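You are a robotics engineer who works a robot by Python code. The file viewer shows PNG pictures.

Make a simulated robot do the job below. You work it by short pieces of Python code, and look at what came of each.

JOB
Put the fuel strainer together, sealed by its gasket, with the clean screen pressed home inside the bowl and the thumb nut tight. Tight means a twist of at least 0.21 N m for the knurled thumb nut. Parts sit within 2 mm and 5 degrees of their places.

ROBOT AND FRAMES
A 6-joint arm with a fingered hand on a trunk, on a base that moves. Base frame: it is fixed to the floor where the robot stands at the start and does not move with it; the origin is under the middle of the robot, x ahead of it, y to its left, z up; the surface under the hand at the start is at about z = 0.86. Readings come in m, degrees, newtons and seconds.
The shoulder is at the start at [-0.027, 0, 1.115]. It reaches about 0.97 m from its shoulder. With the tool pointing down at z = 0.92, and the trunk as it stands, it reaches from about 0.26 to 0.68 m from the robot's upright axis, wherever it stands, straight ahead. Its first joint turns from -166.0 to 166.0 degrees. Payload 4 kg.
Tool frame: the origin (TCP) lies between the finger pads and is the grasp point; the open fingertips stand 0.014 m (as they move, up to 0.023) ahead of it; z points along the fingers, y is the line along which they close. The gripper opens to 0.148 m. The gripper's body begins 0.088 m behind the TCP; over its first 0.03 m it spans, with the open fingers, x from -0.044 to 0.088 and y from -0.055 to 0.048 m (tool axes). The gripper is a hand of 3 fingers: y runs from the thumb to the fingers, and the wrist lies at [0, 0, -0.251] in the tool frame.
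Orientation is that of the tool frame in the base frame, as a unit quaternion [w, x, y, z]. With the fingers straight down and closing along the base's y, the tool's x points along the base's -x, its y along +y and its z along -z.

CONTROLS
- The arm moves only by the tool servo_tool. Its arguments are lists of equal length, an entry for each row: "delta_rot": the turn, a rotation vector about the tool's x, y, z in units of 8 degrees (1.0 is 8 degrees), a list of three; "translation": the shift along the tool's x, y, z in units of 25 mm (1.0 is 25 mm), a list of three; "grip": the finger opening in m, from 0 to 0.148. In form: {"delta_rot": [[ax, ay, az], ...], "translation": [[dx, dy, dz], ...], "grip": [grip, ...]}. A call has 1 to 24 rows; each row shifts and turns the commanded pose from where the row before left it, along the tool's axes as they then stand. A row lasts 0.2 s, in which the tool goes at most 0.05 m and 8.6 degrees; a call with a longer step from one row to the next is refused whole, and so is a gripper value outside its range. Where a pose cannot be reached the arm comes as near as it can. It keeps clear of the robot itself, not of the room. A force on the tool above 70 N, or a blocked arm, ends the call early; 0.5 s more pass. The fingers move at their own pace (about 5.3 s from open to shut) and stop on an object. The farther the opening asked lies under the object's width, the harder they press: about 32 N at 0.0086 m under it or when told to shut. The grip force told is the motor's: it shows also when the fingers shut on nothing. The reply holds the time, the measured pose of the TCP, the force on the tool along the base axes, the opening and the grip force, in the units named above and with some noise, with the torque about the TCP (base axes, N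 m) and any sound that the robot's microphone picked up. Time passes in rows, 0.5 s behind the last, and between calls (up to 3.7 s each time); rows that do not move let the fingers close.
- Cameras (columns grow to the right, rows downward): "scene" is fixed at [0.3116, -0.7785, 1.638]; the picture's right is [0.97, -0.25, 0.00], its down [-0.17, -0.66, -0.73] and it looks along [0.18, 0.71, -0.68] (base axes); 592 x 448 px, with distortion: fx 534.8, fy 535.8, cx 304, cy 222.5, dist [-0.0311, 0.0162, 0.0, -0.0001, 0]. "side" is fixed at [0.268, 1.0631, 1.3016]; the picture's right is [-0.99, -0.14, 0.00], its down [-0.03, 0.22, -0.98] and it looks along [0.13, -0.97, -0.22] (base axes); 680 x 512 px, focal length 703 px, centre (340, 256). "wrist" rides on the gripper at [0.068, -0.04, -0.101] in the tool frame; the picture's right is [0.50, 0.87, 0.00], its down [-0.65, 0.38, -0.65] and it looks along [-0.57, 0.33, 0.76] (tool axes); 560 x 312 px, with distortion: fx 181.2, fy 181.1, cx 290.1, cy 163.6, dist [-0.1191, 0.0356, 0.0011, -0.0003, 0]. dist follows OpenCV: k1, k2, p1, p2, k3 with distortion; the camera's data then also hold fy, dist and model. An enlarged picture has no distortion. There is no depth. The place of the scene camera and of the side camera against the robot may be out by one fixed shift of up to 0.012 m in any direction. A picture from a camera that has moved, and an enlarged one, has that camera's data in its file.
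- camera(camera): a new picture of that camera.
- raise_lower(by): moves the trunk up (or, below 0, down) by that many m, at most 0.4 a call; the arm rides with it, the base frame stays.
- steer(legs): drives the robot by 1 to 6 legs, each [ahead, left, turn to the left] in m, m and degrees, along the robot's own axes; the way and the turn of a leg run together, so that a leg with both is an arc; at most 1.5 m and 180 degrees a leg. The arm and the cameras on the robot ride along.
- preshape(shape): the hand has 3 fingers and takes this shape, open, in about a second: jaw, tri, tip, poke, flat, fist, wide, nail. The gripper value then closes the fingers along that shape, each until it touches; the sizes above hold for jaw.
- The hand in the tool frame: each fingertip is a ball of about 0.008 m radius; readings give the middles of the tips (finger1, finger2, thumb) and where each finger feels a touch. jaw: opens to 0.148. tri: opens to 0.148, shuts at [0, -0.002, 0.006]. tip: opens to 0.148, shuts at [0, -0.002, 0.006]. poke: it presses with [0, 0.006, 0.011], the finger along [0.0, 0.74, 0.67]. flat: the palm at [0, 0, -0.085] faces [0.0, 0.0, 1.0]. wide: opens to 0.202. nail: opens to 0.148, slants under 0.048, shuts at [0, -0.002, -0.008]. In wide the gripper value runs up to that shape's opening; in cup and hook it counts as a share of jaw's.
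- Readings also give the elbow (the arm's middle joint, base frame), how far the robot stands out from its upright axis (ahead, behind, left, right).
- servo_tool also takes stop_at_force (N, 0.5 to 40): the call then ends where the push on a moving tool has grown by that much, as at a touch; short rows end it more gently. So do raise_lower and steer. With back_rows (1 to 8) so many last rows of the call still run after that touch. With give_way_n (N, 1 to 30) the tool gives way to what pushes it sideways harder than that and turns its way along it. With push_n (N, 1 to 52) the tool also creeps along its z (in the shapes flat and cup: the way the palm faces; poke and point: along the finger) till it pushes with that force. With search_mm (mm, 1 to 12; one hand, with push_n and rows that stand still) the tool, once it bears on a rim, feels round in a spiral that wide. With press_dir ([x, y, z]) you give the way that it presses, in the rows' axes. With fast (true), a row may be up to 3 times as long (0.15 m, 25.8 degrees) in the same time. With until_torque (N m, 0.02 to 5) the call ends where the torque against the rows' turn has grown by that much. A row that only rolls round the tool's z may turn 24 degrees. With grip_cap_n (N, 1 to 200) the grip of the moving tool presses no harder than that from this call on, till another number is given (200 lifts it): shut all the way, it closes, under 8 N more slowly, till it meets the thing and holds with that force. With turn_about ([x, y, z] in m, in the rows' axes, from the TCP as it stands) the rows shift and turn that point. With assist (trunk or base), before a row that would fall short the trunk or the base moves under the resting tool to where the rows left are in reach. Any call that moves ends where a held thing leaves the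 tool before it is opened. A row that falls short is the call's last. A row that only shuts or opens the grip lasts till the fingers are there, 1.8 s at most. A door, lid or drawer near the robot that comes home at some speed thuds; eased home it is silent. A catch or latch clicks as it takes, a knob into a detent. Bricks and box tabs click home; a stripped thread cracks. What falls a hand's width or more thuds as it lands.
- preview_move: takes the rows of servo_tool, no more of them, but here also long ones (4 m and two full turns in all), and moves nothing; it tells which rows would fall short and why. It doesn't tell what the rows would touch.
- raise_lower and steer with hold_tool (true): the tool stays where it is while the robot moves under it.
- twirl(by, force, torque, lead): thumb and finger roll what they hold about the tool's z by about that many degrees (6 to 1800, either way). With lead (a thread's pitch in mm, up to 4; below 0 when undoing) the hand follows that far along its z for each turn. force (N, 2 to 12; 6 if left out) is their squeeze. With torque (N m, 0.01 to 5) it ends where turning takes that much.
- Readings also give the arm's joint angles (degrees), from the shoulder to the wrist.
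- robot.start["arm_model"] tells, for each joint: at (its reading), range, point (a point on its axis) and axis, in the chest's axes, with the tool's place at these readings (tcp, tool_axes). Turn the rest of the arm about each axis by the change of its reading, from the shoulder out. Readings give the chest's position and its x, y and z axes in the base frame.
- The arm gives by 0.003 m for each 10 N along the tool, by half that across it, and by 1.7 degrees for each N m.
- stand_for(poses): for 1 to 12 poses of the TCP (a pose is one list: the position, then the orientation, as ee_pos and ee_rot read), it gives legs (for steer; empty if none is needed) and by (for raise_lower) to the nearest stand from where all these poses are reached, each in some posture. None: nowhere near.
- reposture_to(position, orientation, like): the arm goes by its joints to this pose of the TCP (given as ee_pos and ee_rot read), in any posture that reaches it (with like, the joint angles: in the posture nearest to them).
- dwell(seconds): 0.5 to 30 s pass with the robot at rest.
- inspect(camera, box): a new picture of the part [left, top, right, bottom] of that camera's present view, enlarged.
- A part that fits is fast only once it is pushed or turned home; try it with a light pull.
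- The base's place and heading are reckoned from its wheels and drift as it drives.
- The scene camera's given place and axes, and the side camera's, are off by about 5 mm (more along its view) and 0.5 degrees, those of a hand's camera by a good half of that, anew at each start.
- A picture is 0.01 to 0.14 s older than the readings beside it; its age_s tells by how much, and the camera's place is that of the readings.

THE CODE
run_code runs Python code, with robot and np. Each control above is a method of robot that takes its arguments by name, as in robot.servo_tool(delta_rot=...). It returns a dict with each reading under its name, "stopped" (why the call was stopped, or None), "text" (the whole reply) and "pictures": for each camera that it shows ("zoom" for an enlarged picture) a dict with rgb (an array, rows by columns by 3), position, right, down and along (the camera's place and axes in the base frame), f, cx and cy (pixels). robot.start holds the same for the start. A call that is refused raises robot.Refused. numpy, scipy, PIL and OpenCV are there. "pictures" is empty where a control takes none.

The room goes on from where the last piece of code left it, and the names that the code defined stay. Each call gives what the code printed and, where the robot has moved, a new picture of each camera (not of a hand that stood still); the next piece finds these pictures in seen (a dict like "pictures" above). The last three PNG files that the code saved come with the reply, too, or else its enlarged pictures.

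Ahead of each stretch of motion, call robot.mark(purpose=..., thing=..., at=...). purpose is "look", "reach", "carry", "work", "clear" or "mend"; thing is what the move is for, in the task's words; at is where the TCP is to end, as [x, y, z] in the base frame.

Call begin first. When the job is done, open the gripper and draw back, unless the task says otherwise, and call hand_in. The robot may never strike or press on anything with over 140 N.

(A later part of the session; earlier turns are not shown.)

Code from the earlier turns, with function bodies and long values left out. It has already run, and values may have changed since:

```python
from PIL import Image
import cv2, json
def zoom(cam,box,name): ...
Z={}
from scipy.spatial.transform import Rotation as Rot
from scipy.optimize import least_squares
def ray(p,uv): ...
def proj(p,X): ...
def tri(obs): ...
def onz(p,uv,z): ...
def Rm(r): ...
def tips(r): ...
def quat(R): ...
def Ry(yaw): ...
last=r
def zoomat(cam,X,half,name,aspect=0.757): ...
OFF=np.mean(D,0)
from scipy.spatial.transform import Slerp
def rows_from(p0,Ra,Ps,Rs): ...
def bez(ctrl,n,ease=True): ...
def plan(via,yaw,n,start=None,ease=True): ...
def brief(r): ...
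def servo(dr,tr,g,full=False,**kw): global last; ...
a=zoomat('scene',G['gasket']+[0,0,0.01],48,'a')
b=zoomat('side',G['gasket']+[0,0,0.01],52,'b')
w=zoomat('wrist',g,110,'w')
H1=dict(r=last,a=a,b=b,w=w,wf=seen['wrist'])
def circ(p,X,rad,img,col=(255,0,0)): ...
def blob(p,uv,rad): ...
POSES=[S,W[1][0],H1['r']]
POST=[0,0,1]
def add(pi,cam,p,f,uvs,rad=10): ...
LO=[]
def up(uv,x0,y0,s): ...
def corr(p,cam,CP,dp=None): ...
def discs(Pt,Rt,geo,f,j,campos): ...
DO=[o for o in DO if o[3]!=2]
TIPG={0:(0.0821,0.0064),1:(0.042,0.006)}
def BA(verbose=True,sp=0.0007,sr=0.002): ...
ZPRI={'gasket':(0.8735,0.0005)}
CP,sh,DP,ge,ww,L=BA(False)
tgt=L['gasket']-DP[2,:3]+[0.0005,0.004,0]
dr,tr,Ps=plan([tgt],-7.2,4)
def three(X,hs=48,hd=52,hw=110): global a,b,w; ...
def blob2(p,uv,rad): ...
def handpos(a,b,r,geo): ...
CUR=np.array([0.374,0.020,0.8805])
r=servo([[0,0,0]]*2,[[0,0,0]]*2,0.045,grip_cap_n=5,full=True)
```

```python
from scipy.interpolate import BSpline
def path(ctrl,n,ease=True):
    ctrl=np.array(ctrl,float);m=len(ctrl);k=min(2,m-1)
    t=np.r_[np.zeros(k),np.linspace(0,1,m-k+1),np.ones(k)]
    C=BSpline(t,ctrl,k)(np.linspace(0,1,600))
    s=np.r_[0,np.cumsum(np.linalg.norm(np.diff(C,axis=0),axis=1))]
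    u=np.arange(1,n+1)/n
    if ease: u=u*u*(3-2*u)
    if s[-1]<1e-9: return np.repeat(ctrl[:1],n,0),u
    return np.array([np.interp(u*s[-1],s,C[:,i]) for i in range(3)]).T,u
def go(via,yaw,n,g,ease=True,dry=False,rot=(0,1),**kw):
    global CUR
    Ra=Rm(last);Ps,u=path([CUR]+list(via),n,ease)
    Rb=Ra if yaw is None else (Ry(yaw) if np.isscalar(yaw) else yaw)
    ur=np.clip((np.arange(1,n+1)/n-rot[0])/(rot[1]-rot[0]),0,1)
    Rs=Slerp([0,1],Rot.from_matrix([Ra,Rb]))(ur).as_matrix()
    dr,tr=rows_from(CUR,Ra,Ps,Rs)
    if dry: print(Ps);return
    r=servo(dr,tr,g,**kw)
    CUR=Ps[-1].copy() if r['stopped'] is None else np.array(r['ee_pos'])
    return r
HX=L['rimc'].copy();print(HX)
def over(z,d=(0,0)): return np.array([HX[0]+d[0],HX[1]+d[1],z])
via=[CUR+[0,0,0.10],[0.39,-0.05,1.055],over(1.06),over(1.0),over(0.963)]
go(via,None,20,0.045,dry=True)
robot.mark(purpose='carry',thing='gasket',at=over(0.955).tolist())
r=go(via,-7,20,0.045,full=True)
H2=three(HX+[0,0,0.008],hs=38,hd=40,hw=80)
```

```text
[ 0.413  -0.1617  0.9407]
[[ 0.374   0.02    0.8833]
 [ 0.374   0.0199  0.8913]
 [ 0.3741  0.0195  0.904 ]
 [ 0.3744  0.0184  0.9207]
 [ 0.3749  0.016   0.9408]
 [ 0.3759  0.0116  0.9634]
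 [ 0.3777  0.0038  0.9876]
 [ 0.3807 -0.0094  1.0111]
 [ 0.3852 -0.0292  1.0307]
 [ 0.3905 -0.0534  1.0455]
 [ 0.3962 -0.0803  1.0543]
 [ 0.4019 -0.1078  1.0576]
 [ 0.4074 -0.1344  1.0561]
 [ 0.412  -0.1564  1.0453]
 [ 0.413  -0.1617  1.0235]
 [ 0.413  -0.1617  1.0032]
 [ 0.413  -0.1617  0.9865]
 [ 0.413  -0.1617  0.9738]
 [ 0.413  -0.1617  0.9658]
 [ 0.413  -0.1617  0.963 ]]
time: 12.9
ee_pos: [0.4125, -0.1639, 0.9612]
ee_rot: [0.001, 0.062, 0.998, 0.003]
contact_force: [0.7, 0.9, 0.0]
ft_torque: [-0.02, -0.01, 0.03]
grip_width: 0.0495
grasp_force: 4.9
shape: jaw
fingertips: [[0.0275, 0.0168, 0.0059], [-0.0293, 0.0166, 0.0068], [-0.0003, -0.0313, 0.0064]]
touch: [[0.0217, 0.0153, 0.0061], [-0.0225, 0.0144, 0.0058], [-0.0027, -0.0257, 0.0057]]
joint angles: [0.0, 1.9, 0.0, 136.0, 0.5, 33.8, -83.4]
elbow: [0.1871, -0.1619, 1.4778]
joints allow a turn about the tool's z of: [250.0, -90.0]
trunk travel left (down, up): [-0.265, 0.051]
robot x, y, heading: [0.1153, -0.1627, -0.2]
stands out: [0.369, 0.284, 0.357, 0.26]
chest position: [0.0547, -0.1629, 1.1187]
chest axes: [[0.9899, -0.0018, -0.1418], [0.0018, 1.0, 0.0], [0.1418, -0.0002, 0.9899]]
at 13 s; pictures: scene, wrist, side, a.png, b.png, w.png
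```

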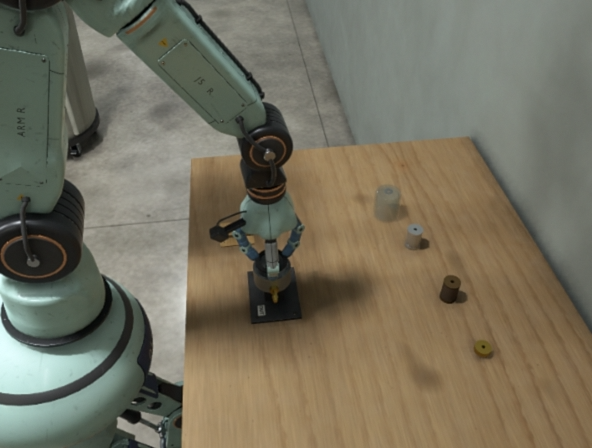

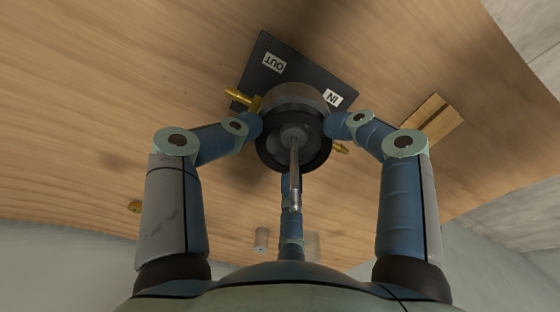

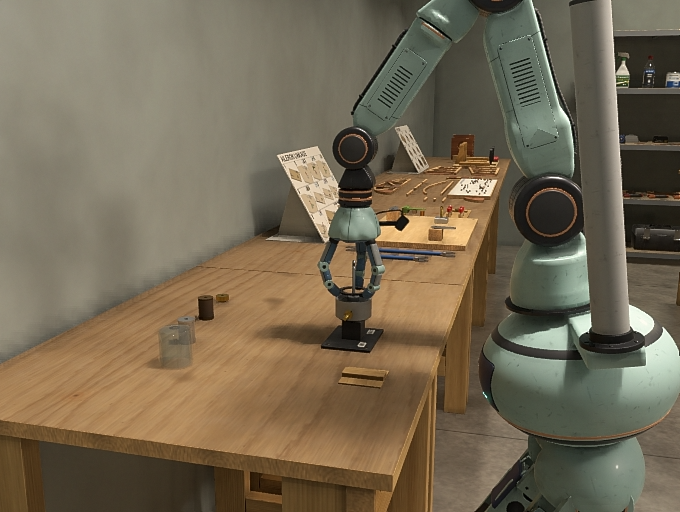

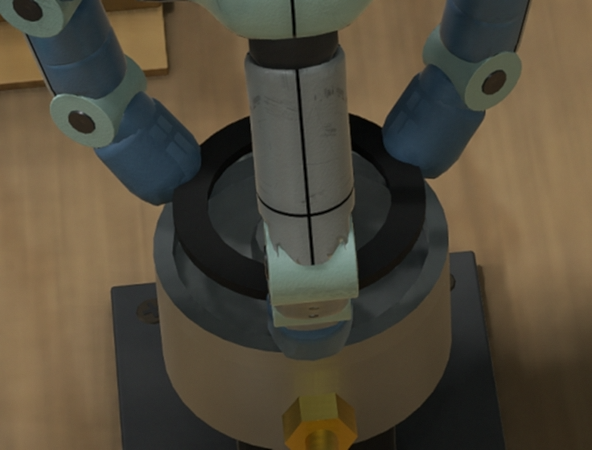

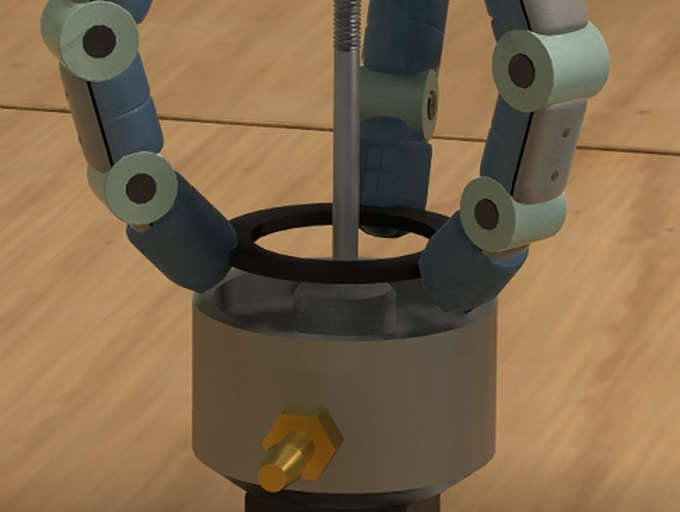

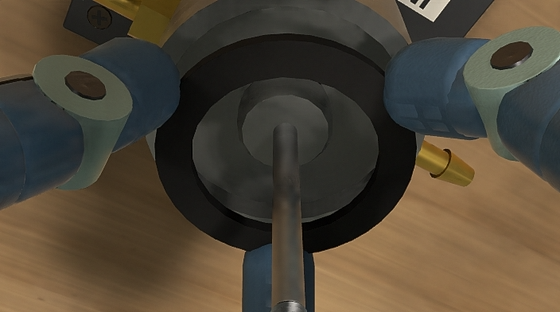

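```python
from scipy.ndimage import map_coordinates, gaussian_filter
def cpts(C,tilt,rad,dz,th):
    Rr=Rot.from_rotvec([tilt[0],tilt[1],0]).as_matrix()
    return C+np.c_[rad*np.cos(th),rad*np.sin(th),np.full(len(th),dz)]@Rr.T
def fitcirc(views,C0,par,arcs,free=(),tilt=False,search=(8,5,3),save=True,thr=0.012,fixC=()):
    # arcs: (view idx, radius key, dz key, from deg, to deg (0 = toward the camera), polarity: +1 brighter outward)
    par=dict(par);C=np.array(C0,float);tl=np.zeros(2)
    ims=[gaussian_filter(np.sqrt(q['rgb'].astype(float).mean(2)/255),1.0) for q in views]
    lin=[gaussian_filter(q['rgb'].astype(float).mean(2)/255,1.0) for q in views]
    val=lambda p,k: p[k] if isinstance(k,str) else k
    for sr in search:
        E=[]
        for vi,rk,zk,a0,a1,pol in arcs:
            q=views[vi];d=q['position']-C;th=np.arctan2(d[1],d[0])+np.radians(np.arange(a0,a1+.1,3))
            P0=proj(q,cpts(C,tl,val(par,rk),val(par,zk),th));P1=proj(q,cpts(C,tl,val(par,rk),val(par,zk),th+1e-3));Po=proj(q,cpts(C,tl,val(par,rk)+1e-4,val(par,zk),th))
            t=P1-P0;t/=np.linalg.norm(t,axis=1)[:,None];n=np.c_[t[:,1],-t[:,0]];n*=np.sign(((Po-P0)*n).sum(1))[:,None]
            s=np.arange(-sr-1,sr+1.01,0.25)
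            for i in range(len(th)):
                xy=P0[i]+s[:,None]*n[i]
                if xy.min()<1 or xy[:,0].max()>ims[vi].shape[1]-2 or xy[:,1].max()>ims[vi].shape[0]-2: continue
                v=np.mean([map_coordinates(lin[vi],[xy[:,1]+k*t[i,1],xy[:,0]+k*t[i,0]],order=1) for k in (-1.5,0,1.5)],0)
                g_=gaussian_filter(np.gradient(v,0.25),2);g_=g_*pol if pol else np.abs(g_);j=np.argmax(g_)
                if 3<j<len(s)-4 and g_[j]/max(v[j],0.05)>thr: E.append((vi,rk,zk,th[i],xy[j],n[i]))
        def un(x):
            p=dict(par)
            for i,k in enumerate(free): p[k]=par[k]+x[5+i]
            d=x[:3].copy()
            for i in fixC: d[i]=0
            return C+d,tl+(x[3:5]*30 if tilt else 0),p
        def res(x):
            C_,t_,p=un(x)
            return np.array([(proj(views[vi],cpts(C_,t_,val(p,rk),val(p,zk),np.array([th])))[0]-xy)@n for vi,rk,zk,th,xy,n in E]+list(x*10))
        sol=least_squares(res,np.zeros(5+len(free)),x_scale=1e-3,loss='cauchy',f_scale=0.8)
        C,tl,par=un(sol.x)
    if save:
        for vi,q in enumerate(views):
            im=cv2.resize((255*(q['rgb']/255.)**0.6).astype(np.uint8),None,fx=1.5,fy=1.5,interpolation=cv2.INTER_CUBIC)
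            for (v_,rk,zk,th,xy,n),e in zip(E,sol.fun):
                if v_==vi:
                    u=(proj(q,cpts(C,tl,val(par,rk),val(par,zk),np.array([th])))[0]+.5)*1.5-.5
                    cv2.circle(im,(int(round(u[0])),int(round(u[1]))),1,(0,255,0) if abs(e)<1.2 else (255,0,0),-1)
            Image.fromarray(im).save('fit%d.png'%vi)
    print('C',np.round(C*1e3,2),'tilt',np.degrees(tl),{k:round(v*1e3,2) for k,v in par.items()},'n',len(E),'med',np.median(np.abs(sol.fun)).round(2))
    return C,tl,par
V=[corr(Z['sc_h2'],'scene',CP),corr(Z['sd_h2'],'side',CP)]
arcs=[(v,'ro',0.,-180,180,0) for v in (0,1)]+[(v,'ri',0.,100,260,0) for v in (0,1)]+[(v,'rf','zf',120,240,-1) for v in (0,1)]
HC,_,hp=fitcirc(V,HX,dict(ro=0.033,ri=0.0287,rf=0.0287,zf=-0.0063),arcs,free=('ro','ri','zf','rf'))
```

```text
C [ 412.82 -161.17  941.22] tilt [0. 0.] {'ro': np.float64(33.12), 'ri': np.float64(28.69), 'rf': np.float64(28.74), 'zf': np.float64(-6.54)} n 379 med 0.23
at 13 s; pictures: fit0.png, fit1.png
```

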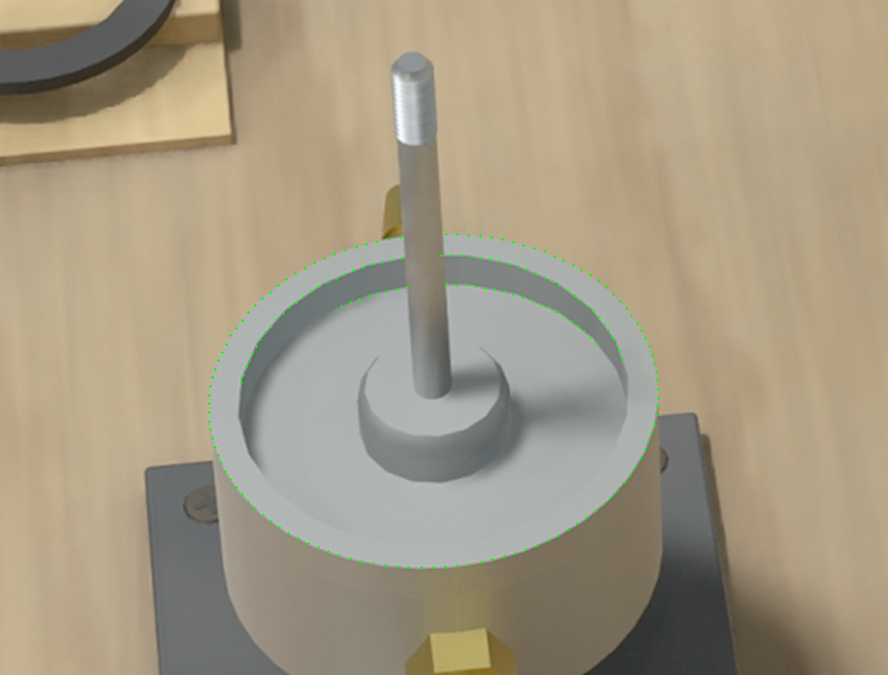

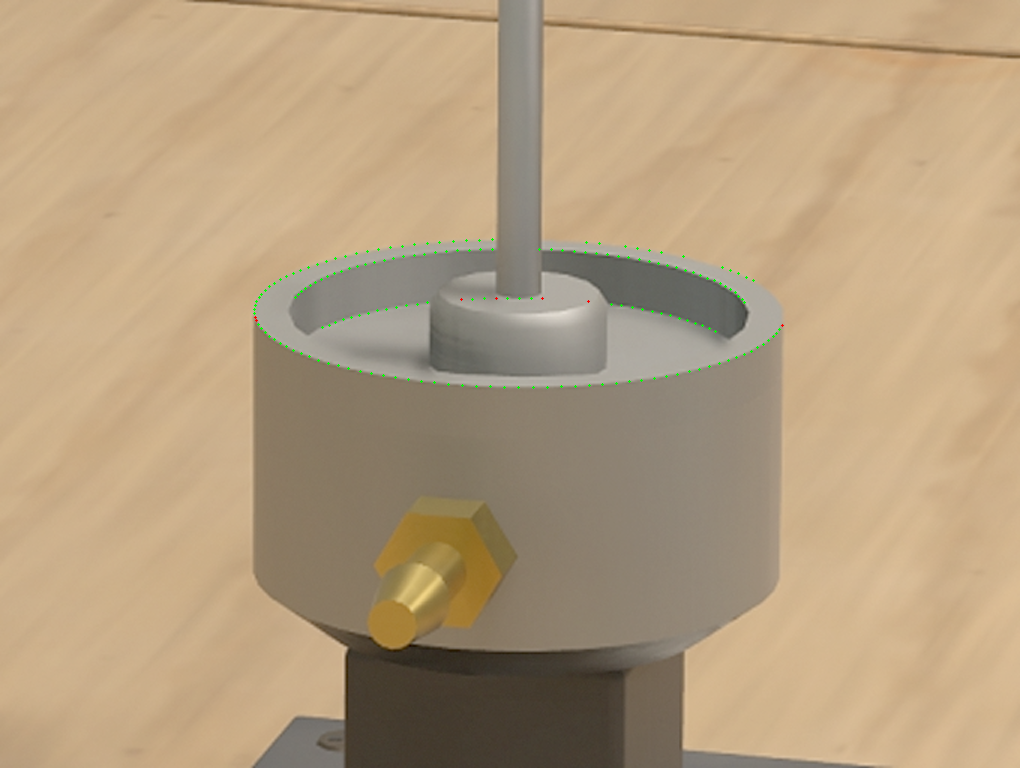

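```python
def garcs(vs): return [x for v in vs for x in ((v,'ro',0.,90,270,1),(v,'ro','t',-90,90,1),(v,'ri',0.,-75,75,-1),(v,'ri','t',105,255,-1))]
g0C,_,gp=fitcirc([corr(Z['sc_g'],'scene',CP),corr(Z['sd_g'],'side',CP)],L['gasket'],dict(ro=0.028,ri=0.02,t=-0.003),garcs((0,1)),free=('ro','ri','t'),save=False)
V=[corr(H2['a'],'scene',CP),corr(H2['b'],'side',CP)]
gC,gt,_=fitcirc(V,CUR+[0,0,-0.007],gp,garcs((0,1)),tilt=True,search=(10,6,3))
print('gasket - housing mm',(gC-HC)*1e3)
```

```text
C [374.04  16.01 873.79] tilt [0. 0.] {'ro': np.float64(28.07), 'ri': np.float64(20.44), 't': np.float64(-3.05)} n 413 med 0.25
C [ 413.03 -161.29  955.25] tilt [0.4148 0.1906] {'ro': np.float64(28.07), 'ri': np.float64(20.44), 't': np.float64(-3.05)} n 317 med 0.23
gasket - housing mm [ 0.2112 -0.1148 14.0375]
at 13 s; pictures: fit0.png, fit1.png
```

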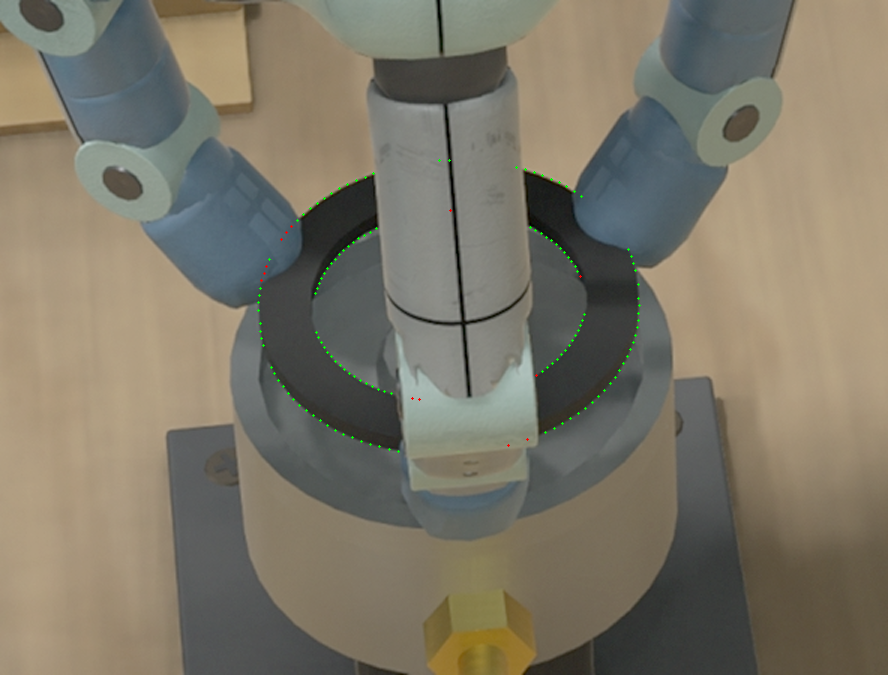

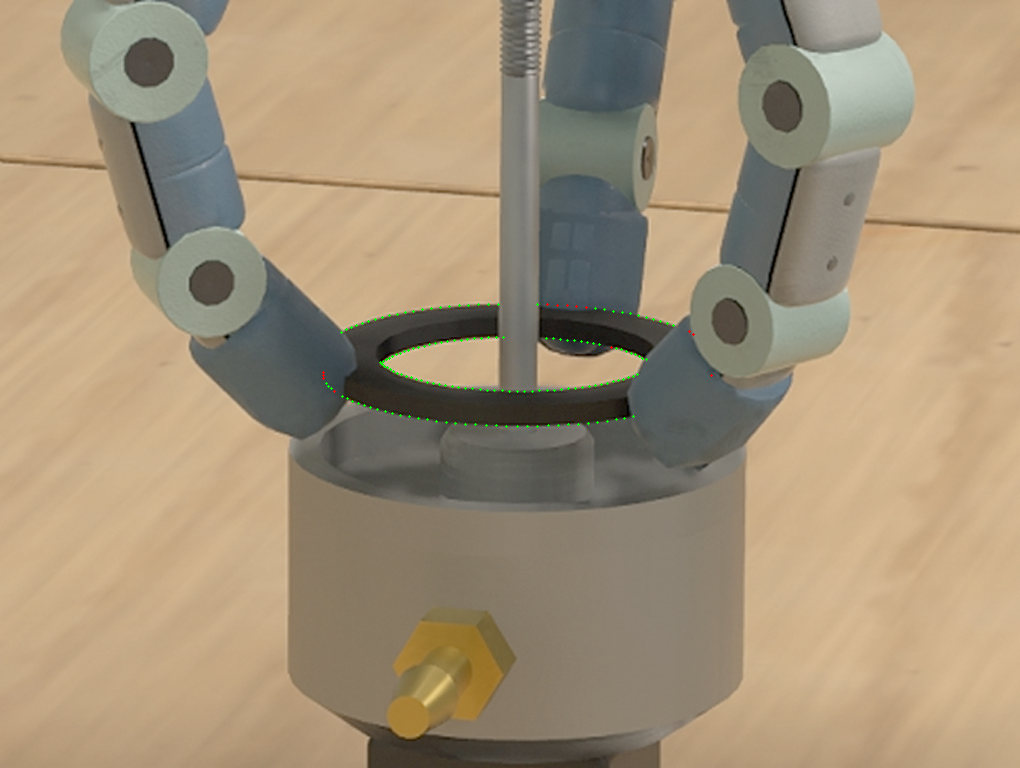

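```python
tgt=CUR+[-0.0002,0.0001,-0.008]
r=go([tgt],None,8,0.045,ease=False,stop_at_force=2.0,full=True)
H3=three(HX+[0,0,0.008],hs=38,hd=40,hw=80)
V=[corr(a,'scene',CP),corr(b,'side',CP)]
gC,gt,_=fitcirc(V,[HC[0],HC[1],r['ee_pos'][2]-0.006],gp,garcs((0,1)),tilt=True,search=(10,6,3))
print('gasket - housing mm',(gC-HC)*1e3)
```

```text
time: 14.8
ee_pos: [0.4121, -0.1634, 0.9544]
ee_rot: [0.001, 0.062, 0.998, 0.003]
contact_force: [0.3, 0.6, 1.0]
ft_torque: [0.0, 0.0, -0.01]
grip_width: 0.0497
grasp_force: 4.7
shape: jaw
fingertips: [[0.0282, 0.0173, 0.0056], [-0.0293, 0.0171, 0.0051], [-0.0003, -0.0313, 0.0064]]
touch: [[0.023, 0.0148, 0.0057], [-0.0245, 0.0156, 0.0056], [-0.0026, -0.0256, 0.0062]]
joint angles: [0.0, 2.5, 0.0, 136.2, 0.5, 33.0, -83.5]
elbow: [0.1945, -0.1635, 1.4759]
joints allow a turn about the tool's z of: [250.0, -90.0]
trunk travel left (down, up): [-0.265, 0.051]
robot x, y, heading: [0.1153, -0.1627, -0.2]
stands out: [0.369, 0.284, 0.357, 0.26]
chest position: [0.0547, -0.1629, 1.1187]
chest axes: [[0.9899, -0.0018, -0.1418], [0.0018, 1.0, 0.0], [0.1418, -0.0003, 0.9899]]
stopped in row 7: the force on the tool changed by as much as was asked; the commanded pose now lies on the row's line, as far along as the tool got
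C [ 413.13 -159.66  949.24] tilt [0.7326 0.0597] {'ro': np.float64(28.07), 'ri': np.float64(20.44), 't': np.float64(-3.05)} n 234 med 0.28
gasket - housing mm [0.3079 1.5092 8.0238]
at 15 s; pictures: scene, wrist, side, w.png, fit0.png, fit1.png
```

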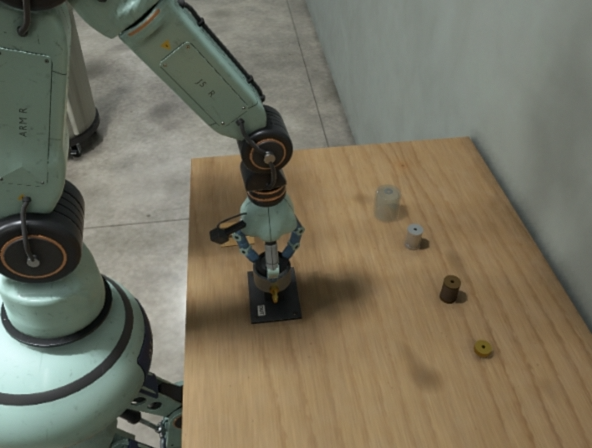

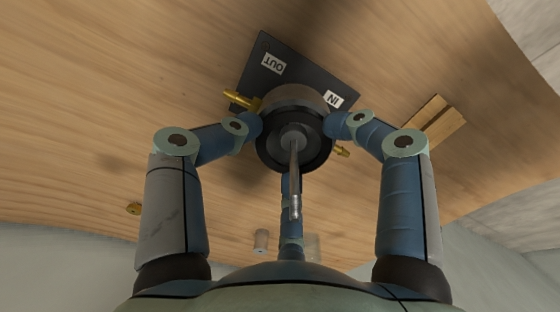

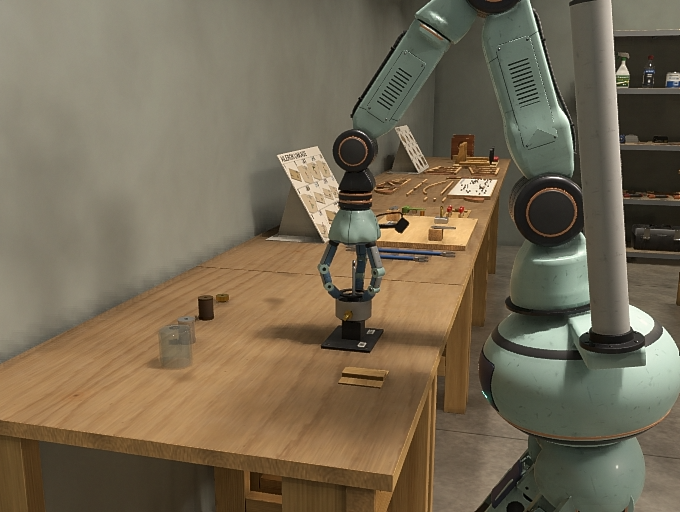

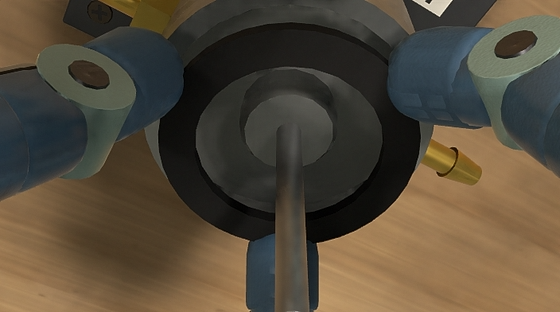

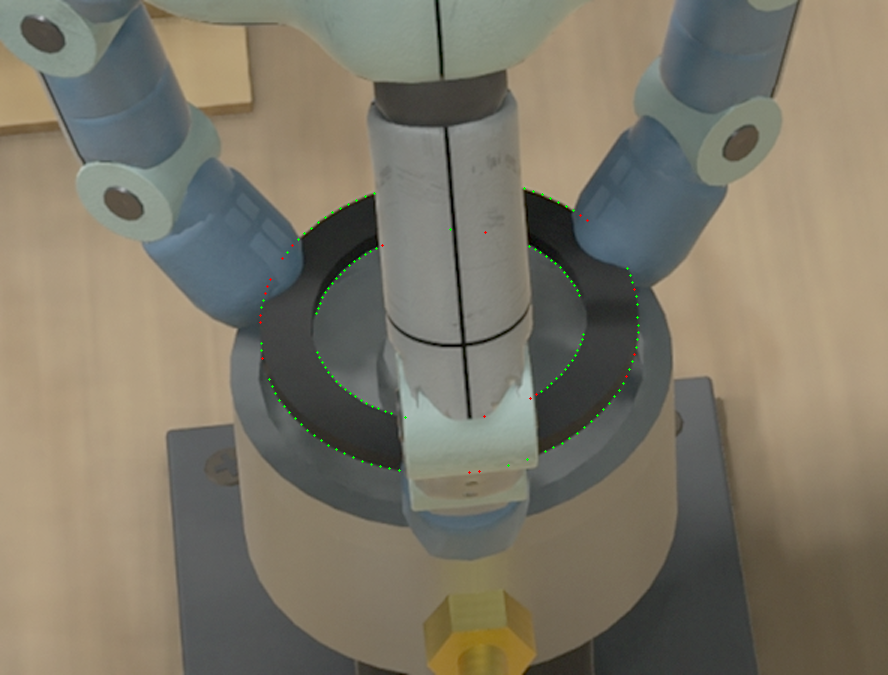

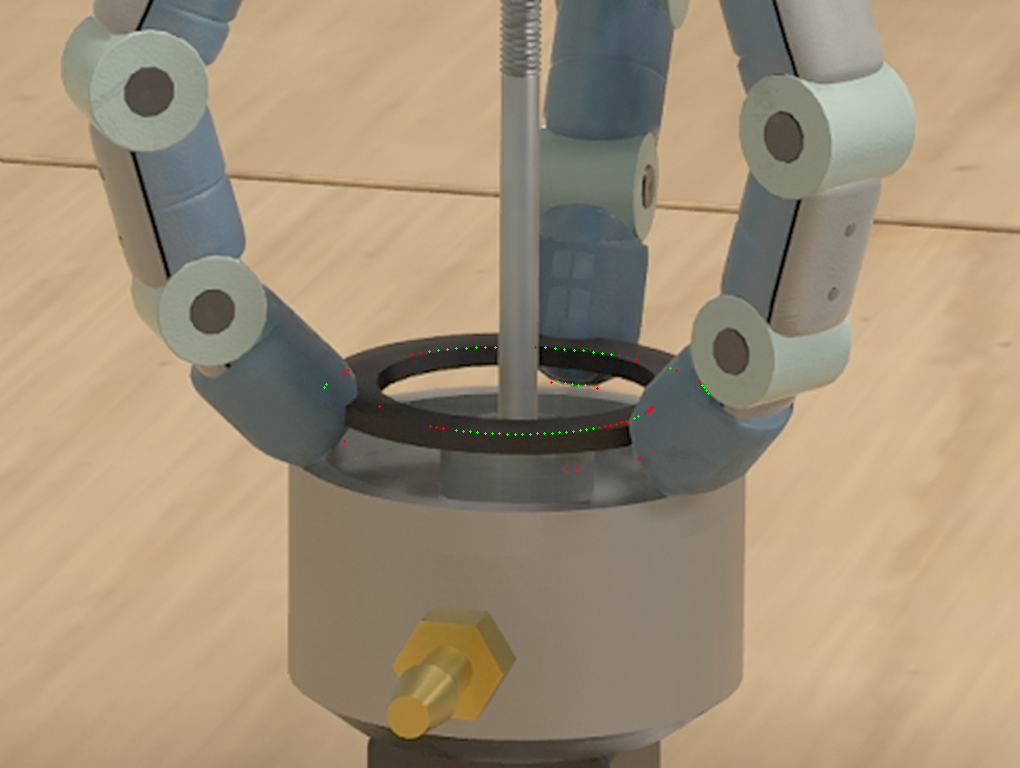

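```python
gC,gt,_=fitcirc(V,[HC[0],HC[1],0.951],gp,garcs((0,1)),tilt=True,search=(6,4,3),save=False)
print('gasket - housing mm',(gC-HC)*1e3)
q=zoomat('side',HC+OFF+[0,0,0.003],26,None)
Image.fromarray((255*(q['rgb']/255.)**0.6).astype(np.uint8)).resize((1020,768),Image.BICUBIC).save('b.png')
```

```text
C [ 412.89 -161.25  951.01] tilt [ 0.6377 -0.0107] {'ro': np.float64(28.07), 'ri': np.float64(20.44), 't': np.float64(-3.05)} n 314 med 0.24
gasket - housing mm [ 0.0695 -0.0766  9.7967]
at 15 s; pictures: b.png
```

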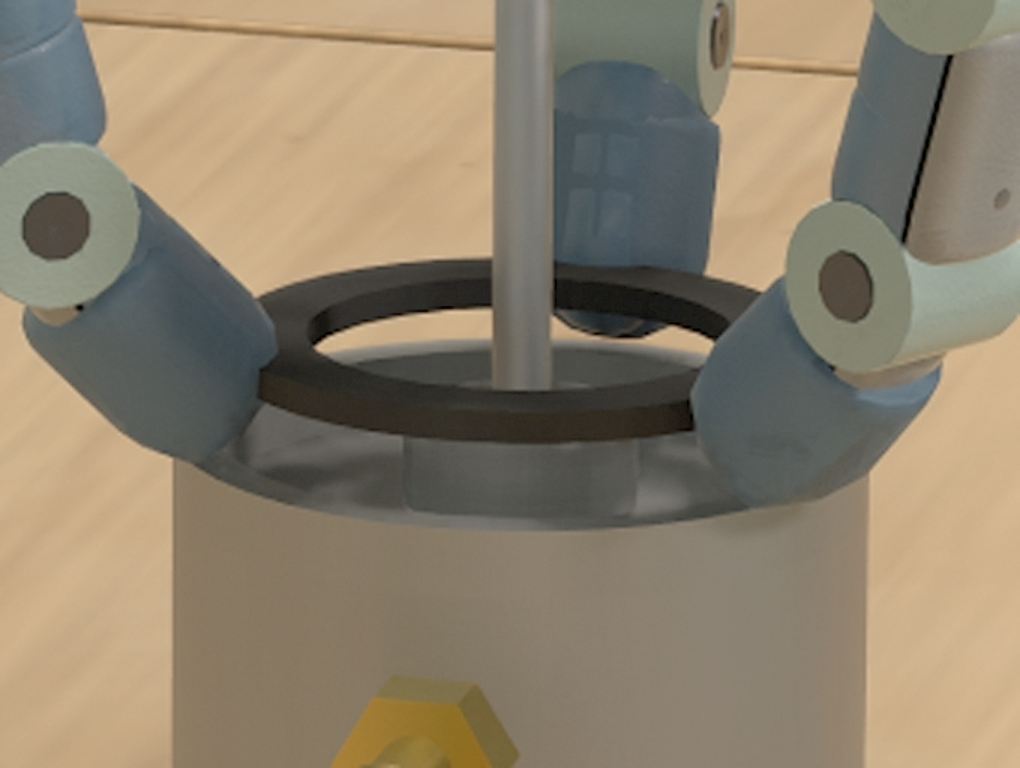

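```python
CUR=np.array([gC[0],gC[1]-0.0003,gC[2]+0.0075])
robot.mark(purpose='clear',thing='gasket',at=CUR.tolist())
r=servo([[0,0,0]],[[0,0,0]],0.064,full=True)
H4=three(HX+[0,0,0.004],hs=38,hd=40,hw=80)
def bright(*names):
    for n in names: Image.fromarray((255*(Z[n]['rgb']/255.)**0.6).astype(np.uint8)).save(n+'.png')
bright('a','b','w')
```

```text
time: 15.8
ee_pos: [0.4122, -0.1634, 0.9543]
ee_rot: [0.001, 0.062, 0.998, 0.003]
contact_force: [0.0, -0.3, 0.1]
mean force: [-0.15, -0.11, 0.18]
ft_torque: [0.01, 0.01, -0.05]
grip_width: 0.0639
grasp_force: 0.1
shape: jaw
fingertips: [[0.0346, 0.0204, 0.0056], [-0.0334, 0.0203, 0.0062], [-0.0005, -0.0395, 0.0049]]
joint angles: [0.0, 2.5, 0.0, 136.2, 0.5, 32.9, -83.4]
elbow: [0.1945, -0.1635, 1.4759]
joints allow a turn about the tool's z of: [250.0, -90.0]
trunk travel left (down, up): [-0.265, 0.051]
robot x, y, heading: [0.1153, -0.1627, -0.2]
stands out: [0.373, 0.284, 0.357, 0.26]
chest position: [0.0547, -0.1629, 1.1187]
chest axes: [[0.9899, -0.0018, -0.1418], [0.0018, 1.0, 0.0], [0.1418, -0.0003, 0.9899]]
at 16 s; pictures: scene, wrist, side, a.png, b.png, w.png
```

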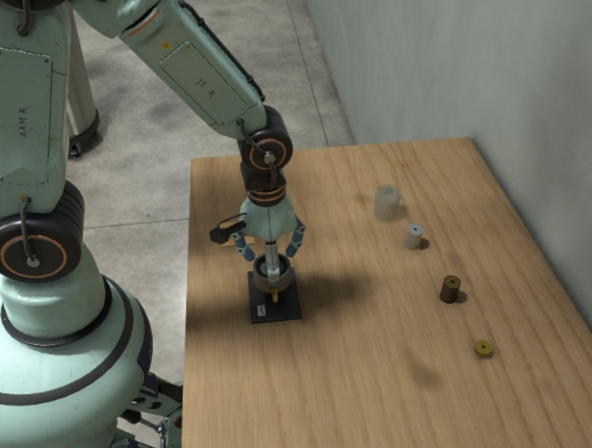

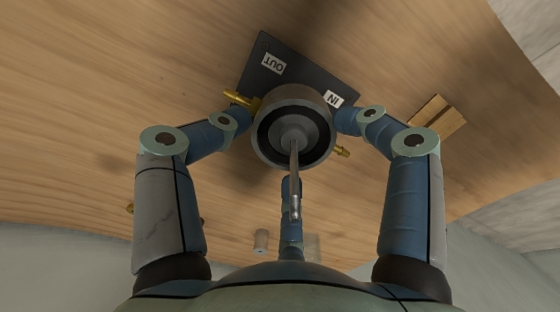

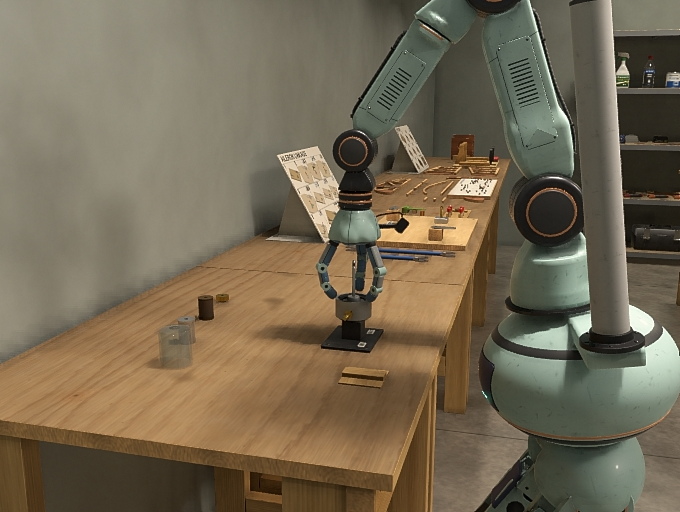

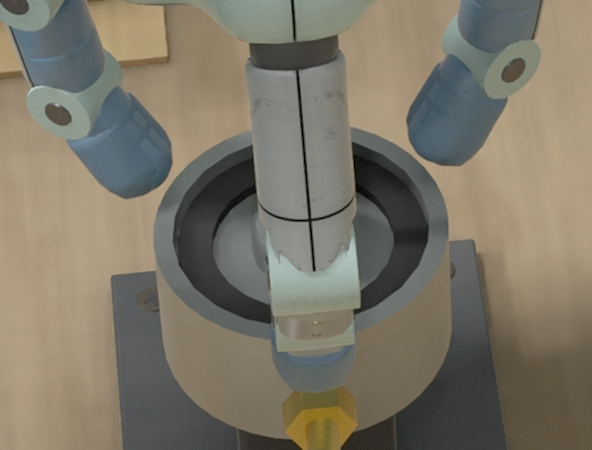

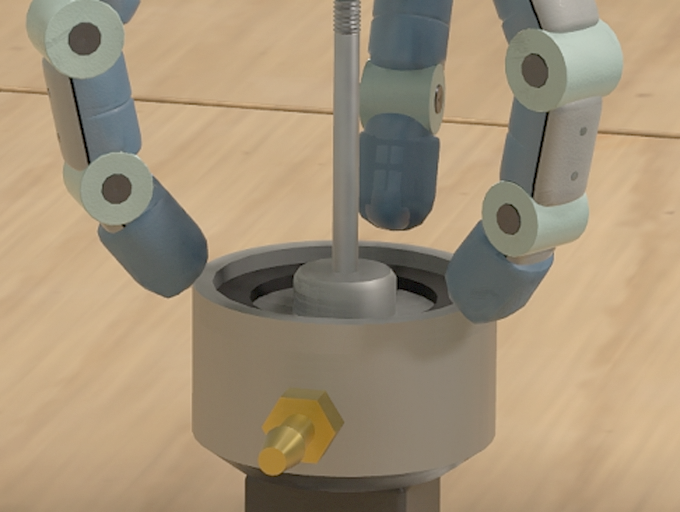

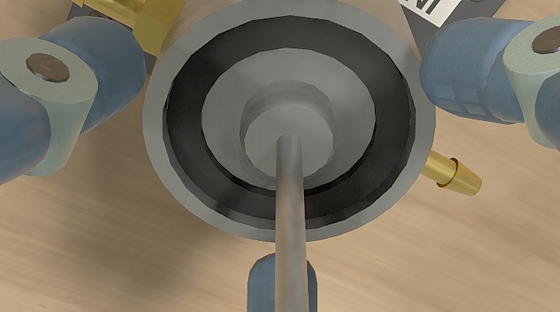

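```python
V=[corr(a,'scene',CP),corr(b,'side',CP)]
gC,gt,_=fitcirc(V,HC+[0,0,-0.0035],gp,[(0,'ri',0.,-75,75,-1),(0,'ri','t',105,255,-1),(1,'ri','t',105,255,-1)],tilt=True,search=(5,4,3),save=False)
print('gasket - housing mm',(gC-HC)*1e3)
sa=zoomat('scene',L['screen']+OFF+[0,0,-0.02],24,'sa');sb=zoomat('side',L['screen']+OFF+[0,0,-0.02],26,'sb')
V=[corr(sa,'scene',CP),corr(sb,'side',CP)]
arcs=[x for v in (0,1) for x in ((v,'ro',0.,-180,180,0),(v,'rh',0.,-180,180,1),(v,'rc','h',-80,80,0))]
SC,_,sp=fitcirc(V,L['screen'],dict(ro=0.0158,rh=0.0035,rc=0.016,h=-0.044),arcs,free=('ro','rh','rc','h'),search=(12,8,4),thr=0.004)
```

```text
C [ 413.1  -161.2   937.83] tilt [ 0.1826 -0.1227] {'ro': np.float64(28.07), 'ri': np.float64(20.44), 't': np.float64(-3.05)} n 105 med 0.21
gasket - housing mm [ 0.2863 -0.0281 -3.3898]
C [ 712.19 -105.77  903.7 ] tilt [0. 0.] {'ro': np.float64(15.54), 'rh': np.float64(3.49), 'rc': np.float64(15.14), 'h': np.float64(-44.75)} n 570 med 0.24
at 16 s; pictures: sb.png, fit0.png, fit1.png
```

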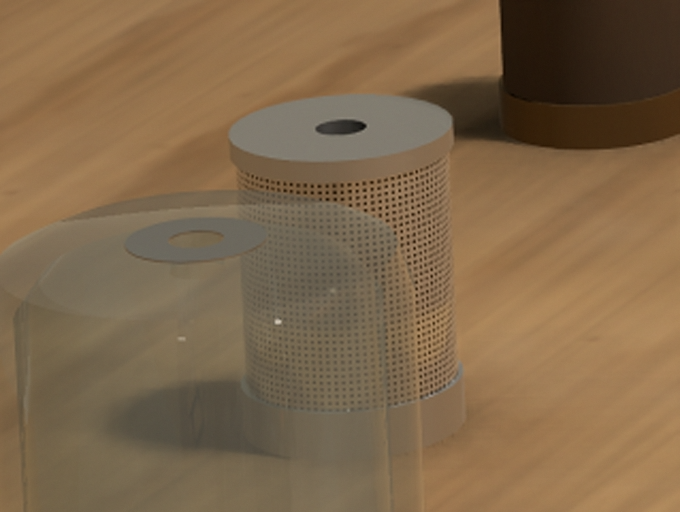

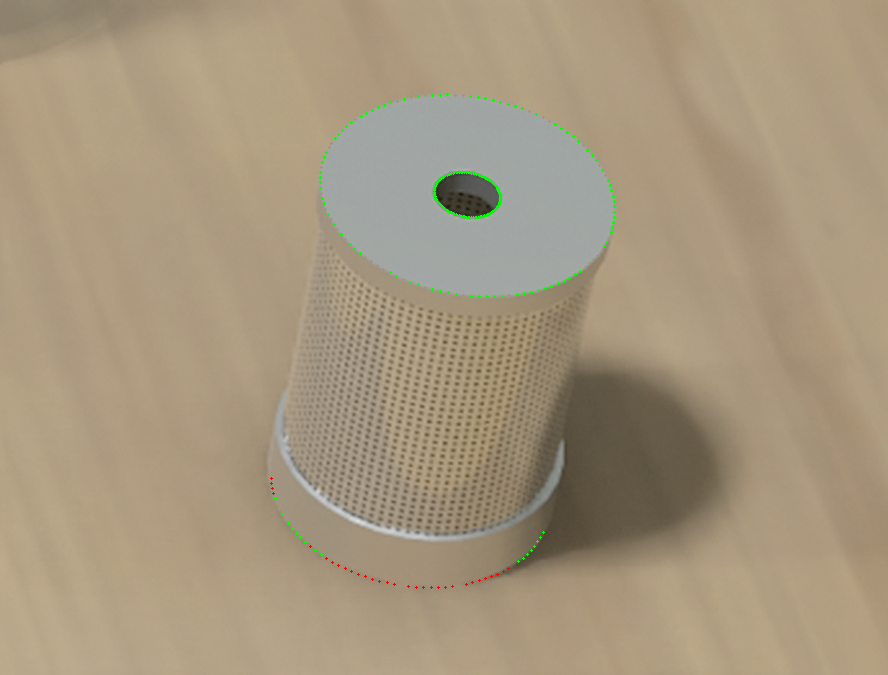

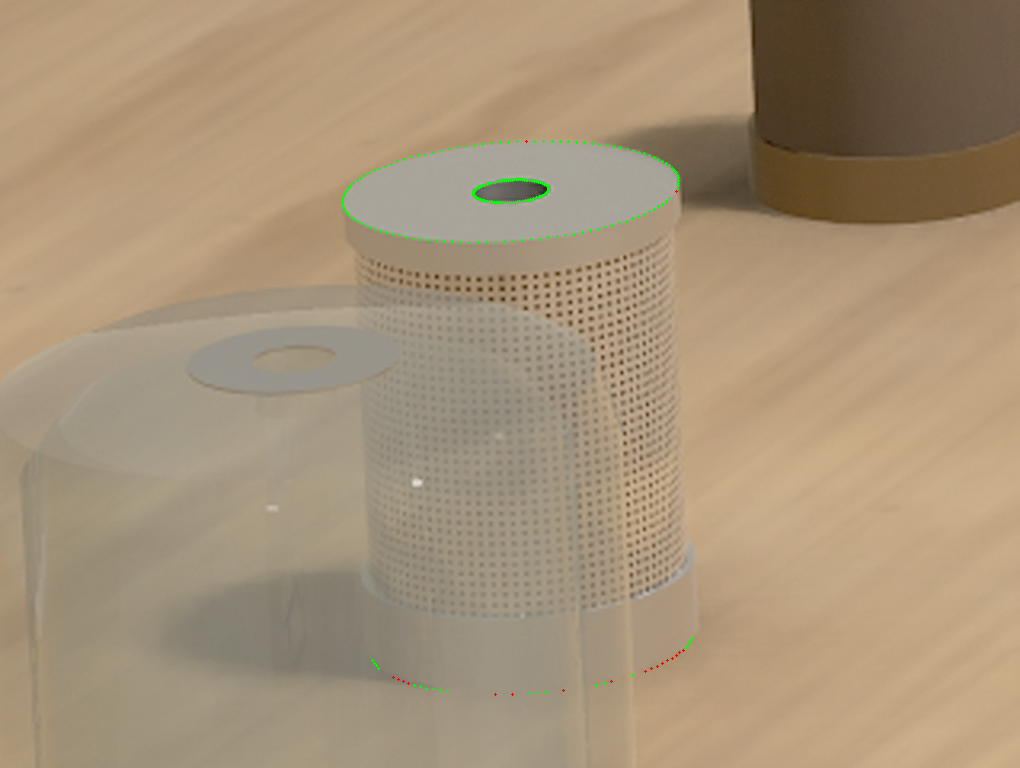

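```python
na=zoomat('scene',L['nut']+OFF+[0,0,-0.005],20,None);nb=zoomat('side',L['nut']+OFF+[0,0,-0.005],20,None)
V=[corr(na,'scene',CP),corr(nb,'side',CP)]
arcs=[x for v in (0,1) for x in ((v,'ro',0.,-180,180,0),(v,'rh',0.,-180,180,1),(v,'ro','h',-80,80,-1))]+[(1,'rb','hb',-50,50,-1)]
NC,_,npar=fitcirc(V,L['nut'],dict(ro=0.0143,rh=0.003,rb=0.009,h=-0.010,hb=-0.0138),arcs,free=('ro','rh','h','hb'),search=(12,8,4),thr=0.004)
import shutil;shutil.copy('fit1.png','nutfit.png')
ba=zoomat('scene',L['bowl']+OFF+[0,0,-0.03],34,None);bb=zoomat('side',L['bowl']+OFF+[0,0,-0.03],36,None)
V=[corr(ba,'scene',CP),corr(bb,'side',CP)]
arcs=[x for v in (0,1) for x in ((v,'rw',0.,-180,180,0),(v,'rh',0.,-180,180,0),(v,'ro','h',-85,85,0))]
BC,_,bp=fitcirc(V,L['bowl'],dict(rw=0.009,rh=0.0037,ro=0.0275,h=-0.0625),arcs,free=('rw','rh','ro','h'),search=(8,6,4),thr=0.003)
```

```text
C [ 726.71 -369.24  873.13] tilt [0. 0.] {'ro': np.float64(13.76), 'rh': np.float64(3.26), 'rb': 9.0, 'h': np.float64(-10.11), 'hb': np.float64(-13.75)} n 606 med 0.28
C [693.59  -3.29 922.04] tilt [0. 0.] {'rw': np.float64(9.21), 'rh': np.float64(3.35), 'ro': np.float64(27.28), 'h': np.float64(-62.67)} n 572 med 0.31
at 16 s; pictures: nutfit.png, fit0.png, fit1.png
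```

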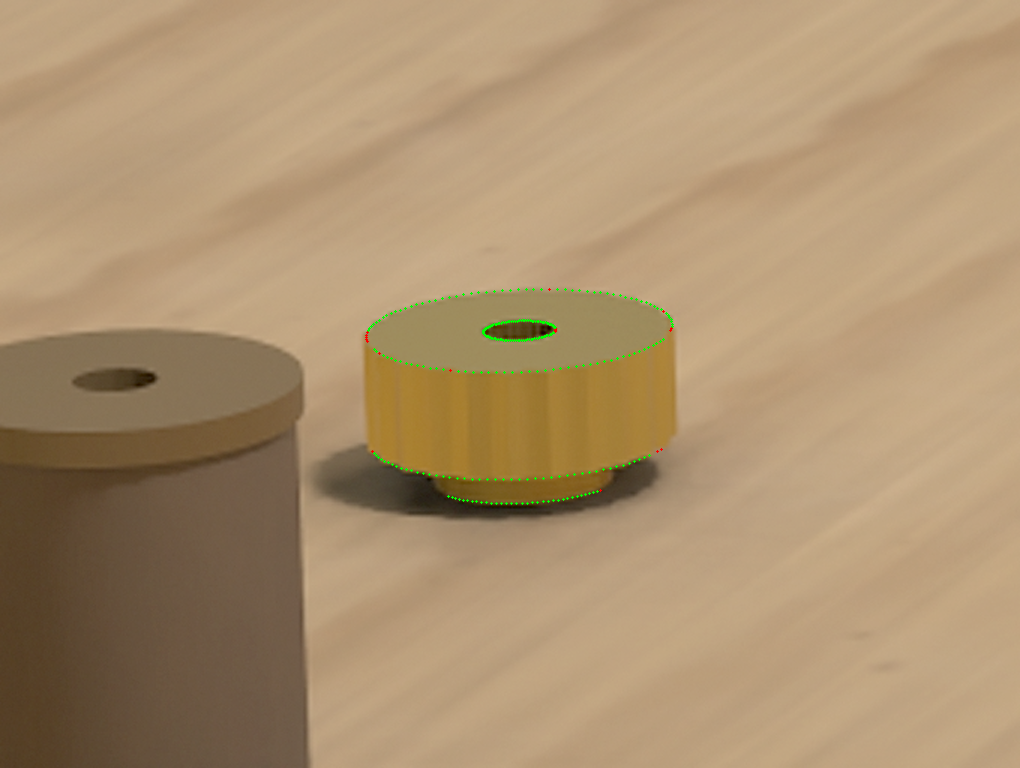

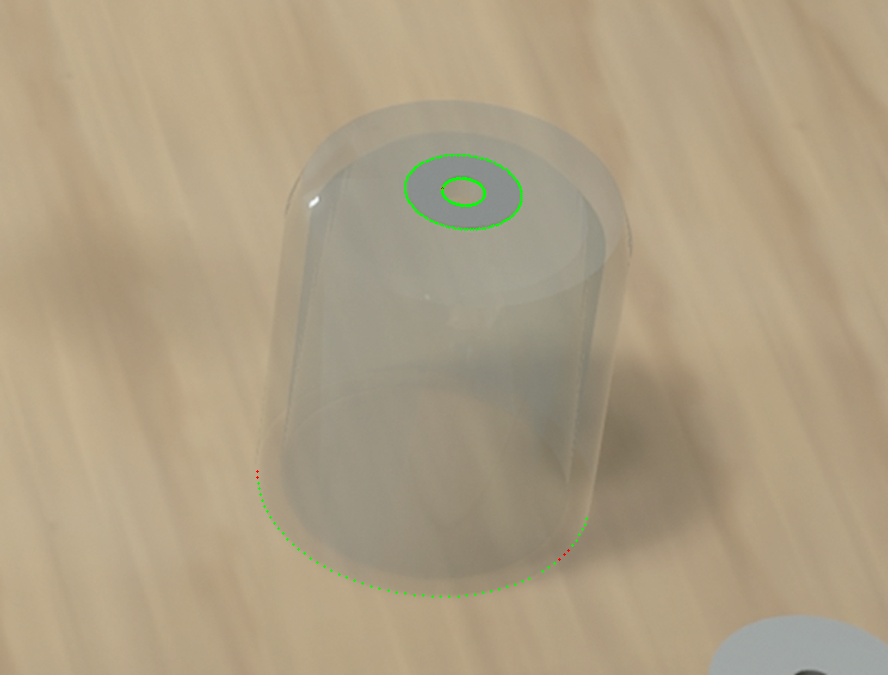

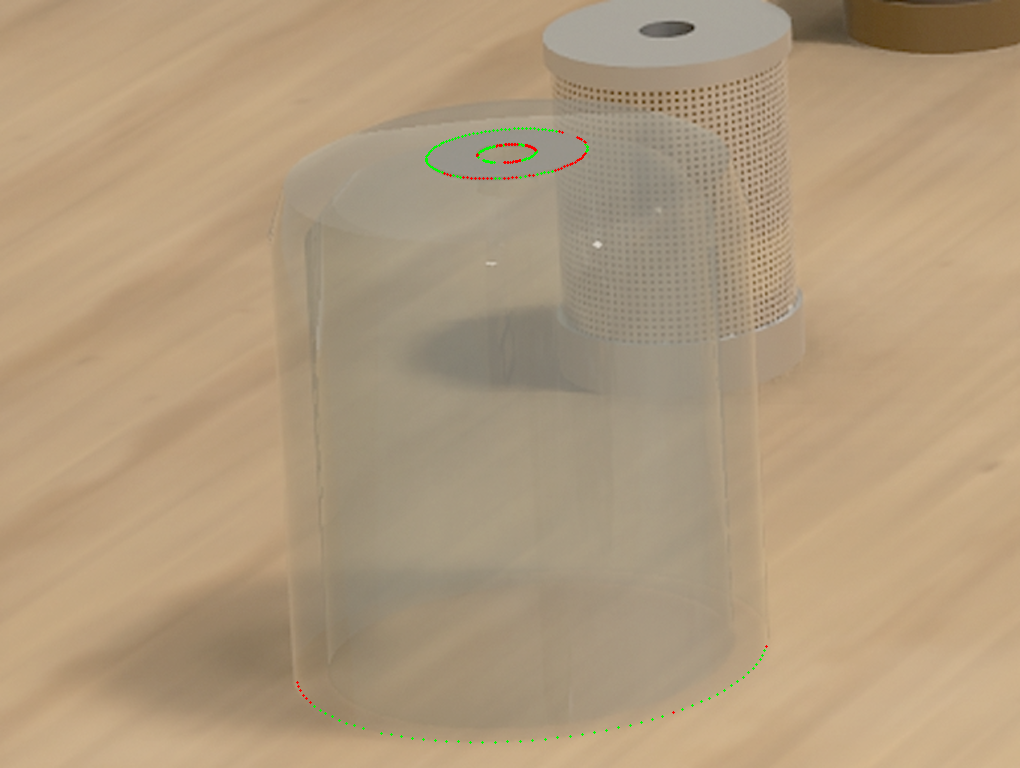

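```python
tgt=np.array([SC[0],SC[1],0.898])
robot.mark(purpose='reach',thing='clean screen',at=tgt.tolist())
via=[over(1.065),[0.56,-0.133,1.05],[tgt[0],tgt[1],1.0],tgt+[0,0,0.04],tgt]
go(via,22,20,0.05,dry=True)
r=go(via,22,20,[0.064]*6+np.linspace(0.064,0.048,6).tolist()+[0.048]*8,rot=(0.1,0.8),full=True)
H5=three(SC+[0,0,0.0],hs=48,hd=52,hw=80)
```

```text
[[ 0.4129 -0.1615  0.9619]
 [ 0.4132 -0.1615  0.9717]
 [ 0.4145 -0.1613  0.9871]
 [ 0.4182 -0.1606  1.0072]
 [ 0.4271 -0.1589  1.03  ]
 [ 0.4461 -0.1552  1.0501]
 [ 0.4752 -0.1495  1.058 ]
 [ 0.5076 -0.1432  1.055 ]
 [ 0.5412 -0.1368  1.0496]
 [ 0.5751 -0.1305  1.0423]
 [ 0.6087 -0.1243  1.0335]
 [ 0.6412 -0.1185  1.0233]
 [ 0.6716 -0.113   1.0111]
 [ 0.6976 -0.1084  0.995 ]
 [ 0.712  -0.1058  0.9717]
 [ 0.7122 -0.1058  0.9471]
 [ 0.7122 -0.1058  0.9267]
 [ 0.7122 -0.1058  0.9112]
 [ 0.7122 -0.1058  0.9014]
 [ 0.7122 -0.1058  0.898 ]]
time: 20.3
ee_pos: [0.7107, -0.1094, 0.8924]
ee_rot: [-0.003, -0.19, 0.982, 0.002]
contact_force: [0.0, 0.2, 0.1]
ft_torque: [0.02, 0.0, 0.0]
grip_width: 0.0469
grasp_force: 0.0
shape: jaw
fingertips: [[0.0267, 0.016, 0.0055], [-0.0276, 0.0163, 0.0065], [0.0, -0.032, 0.0065]]
joint angles: [-5.3, 45.3, 0.0, 71.0, -0.8, 55.9, -106.4]
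elbow: [0.4065, -0.1357, 1.308]
joints allow a turn about the tool's z of: [270.0, -60.0]
trunk travel left (down, up): [-0.265, 0.051]
robot x, y, heading: [0.1153, -0.1627, -0.2]
stands out: [0.65, 0.284, 0.357, 0.26]
chest position: [0.0547, -0.1629, 1.1187]
chest axes: [[0.9899, -0.0018, -0.1418], [0.0018, 1.0, 0.0], [0.1418, -0.0002, 0.9899]]
at 20 s; pictures: scene, wrist, side, a.png, b.png, w.png
```

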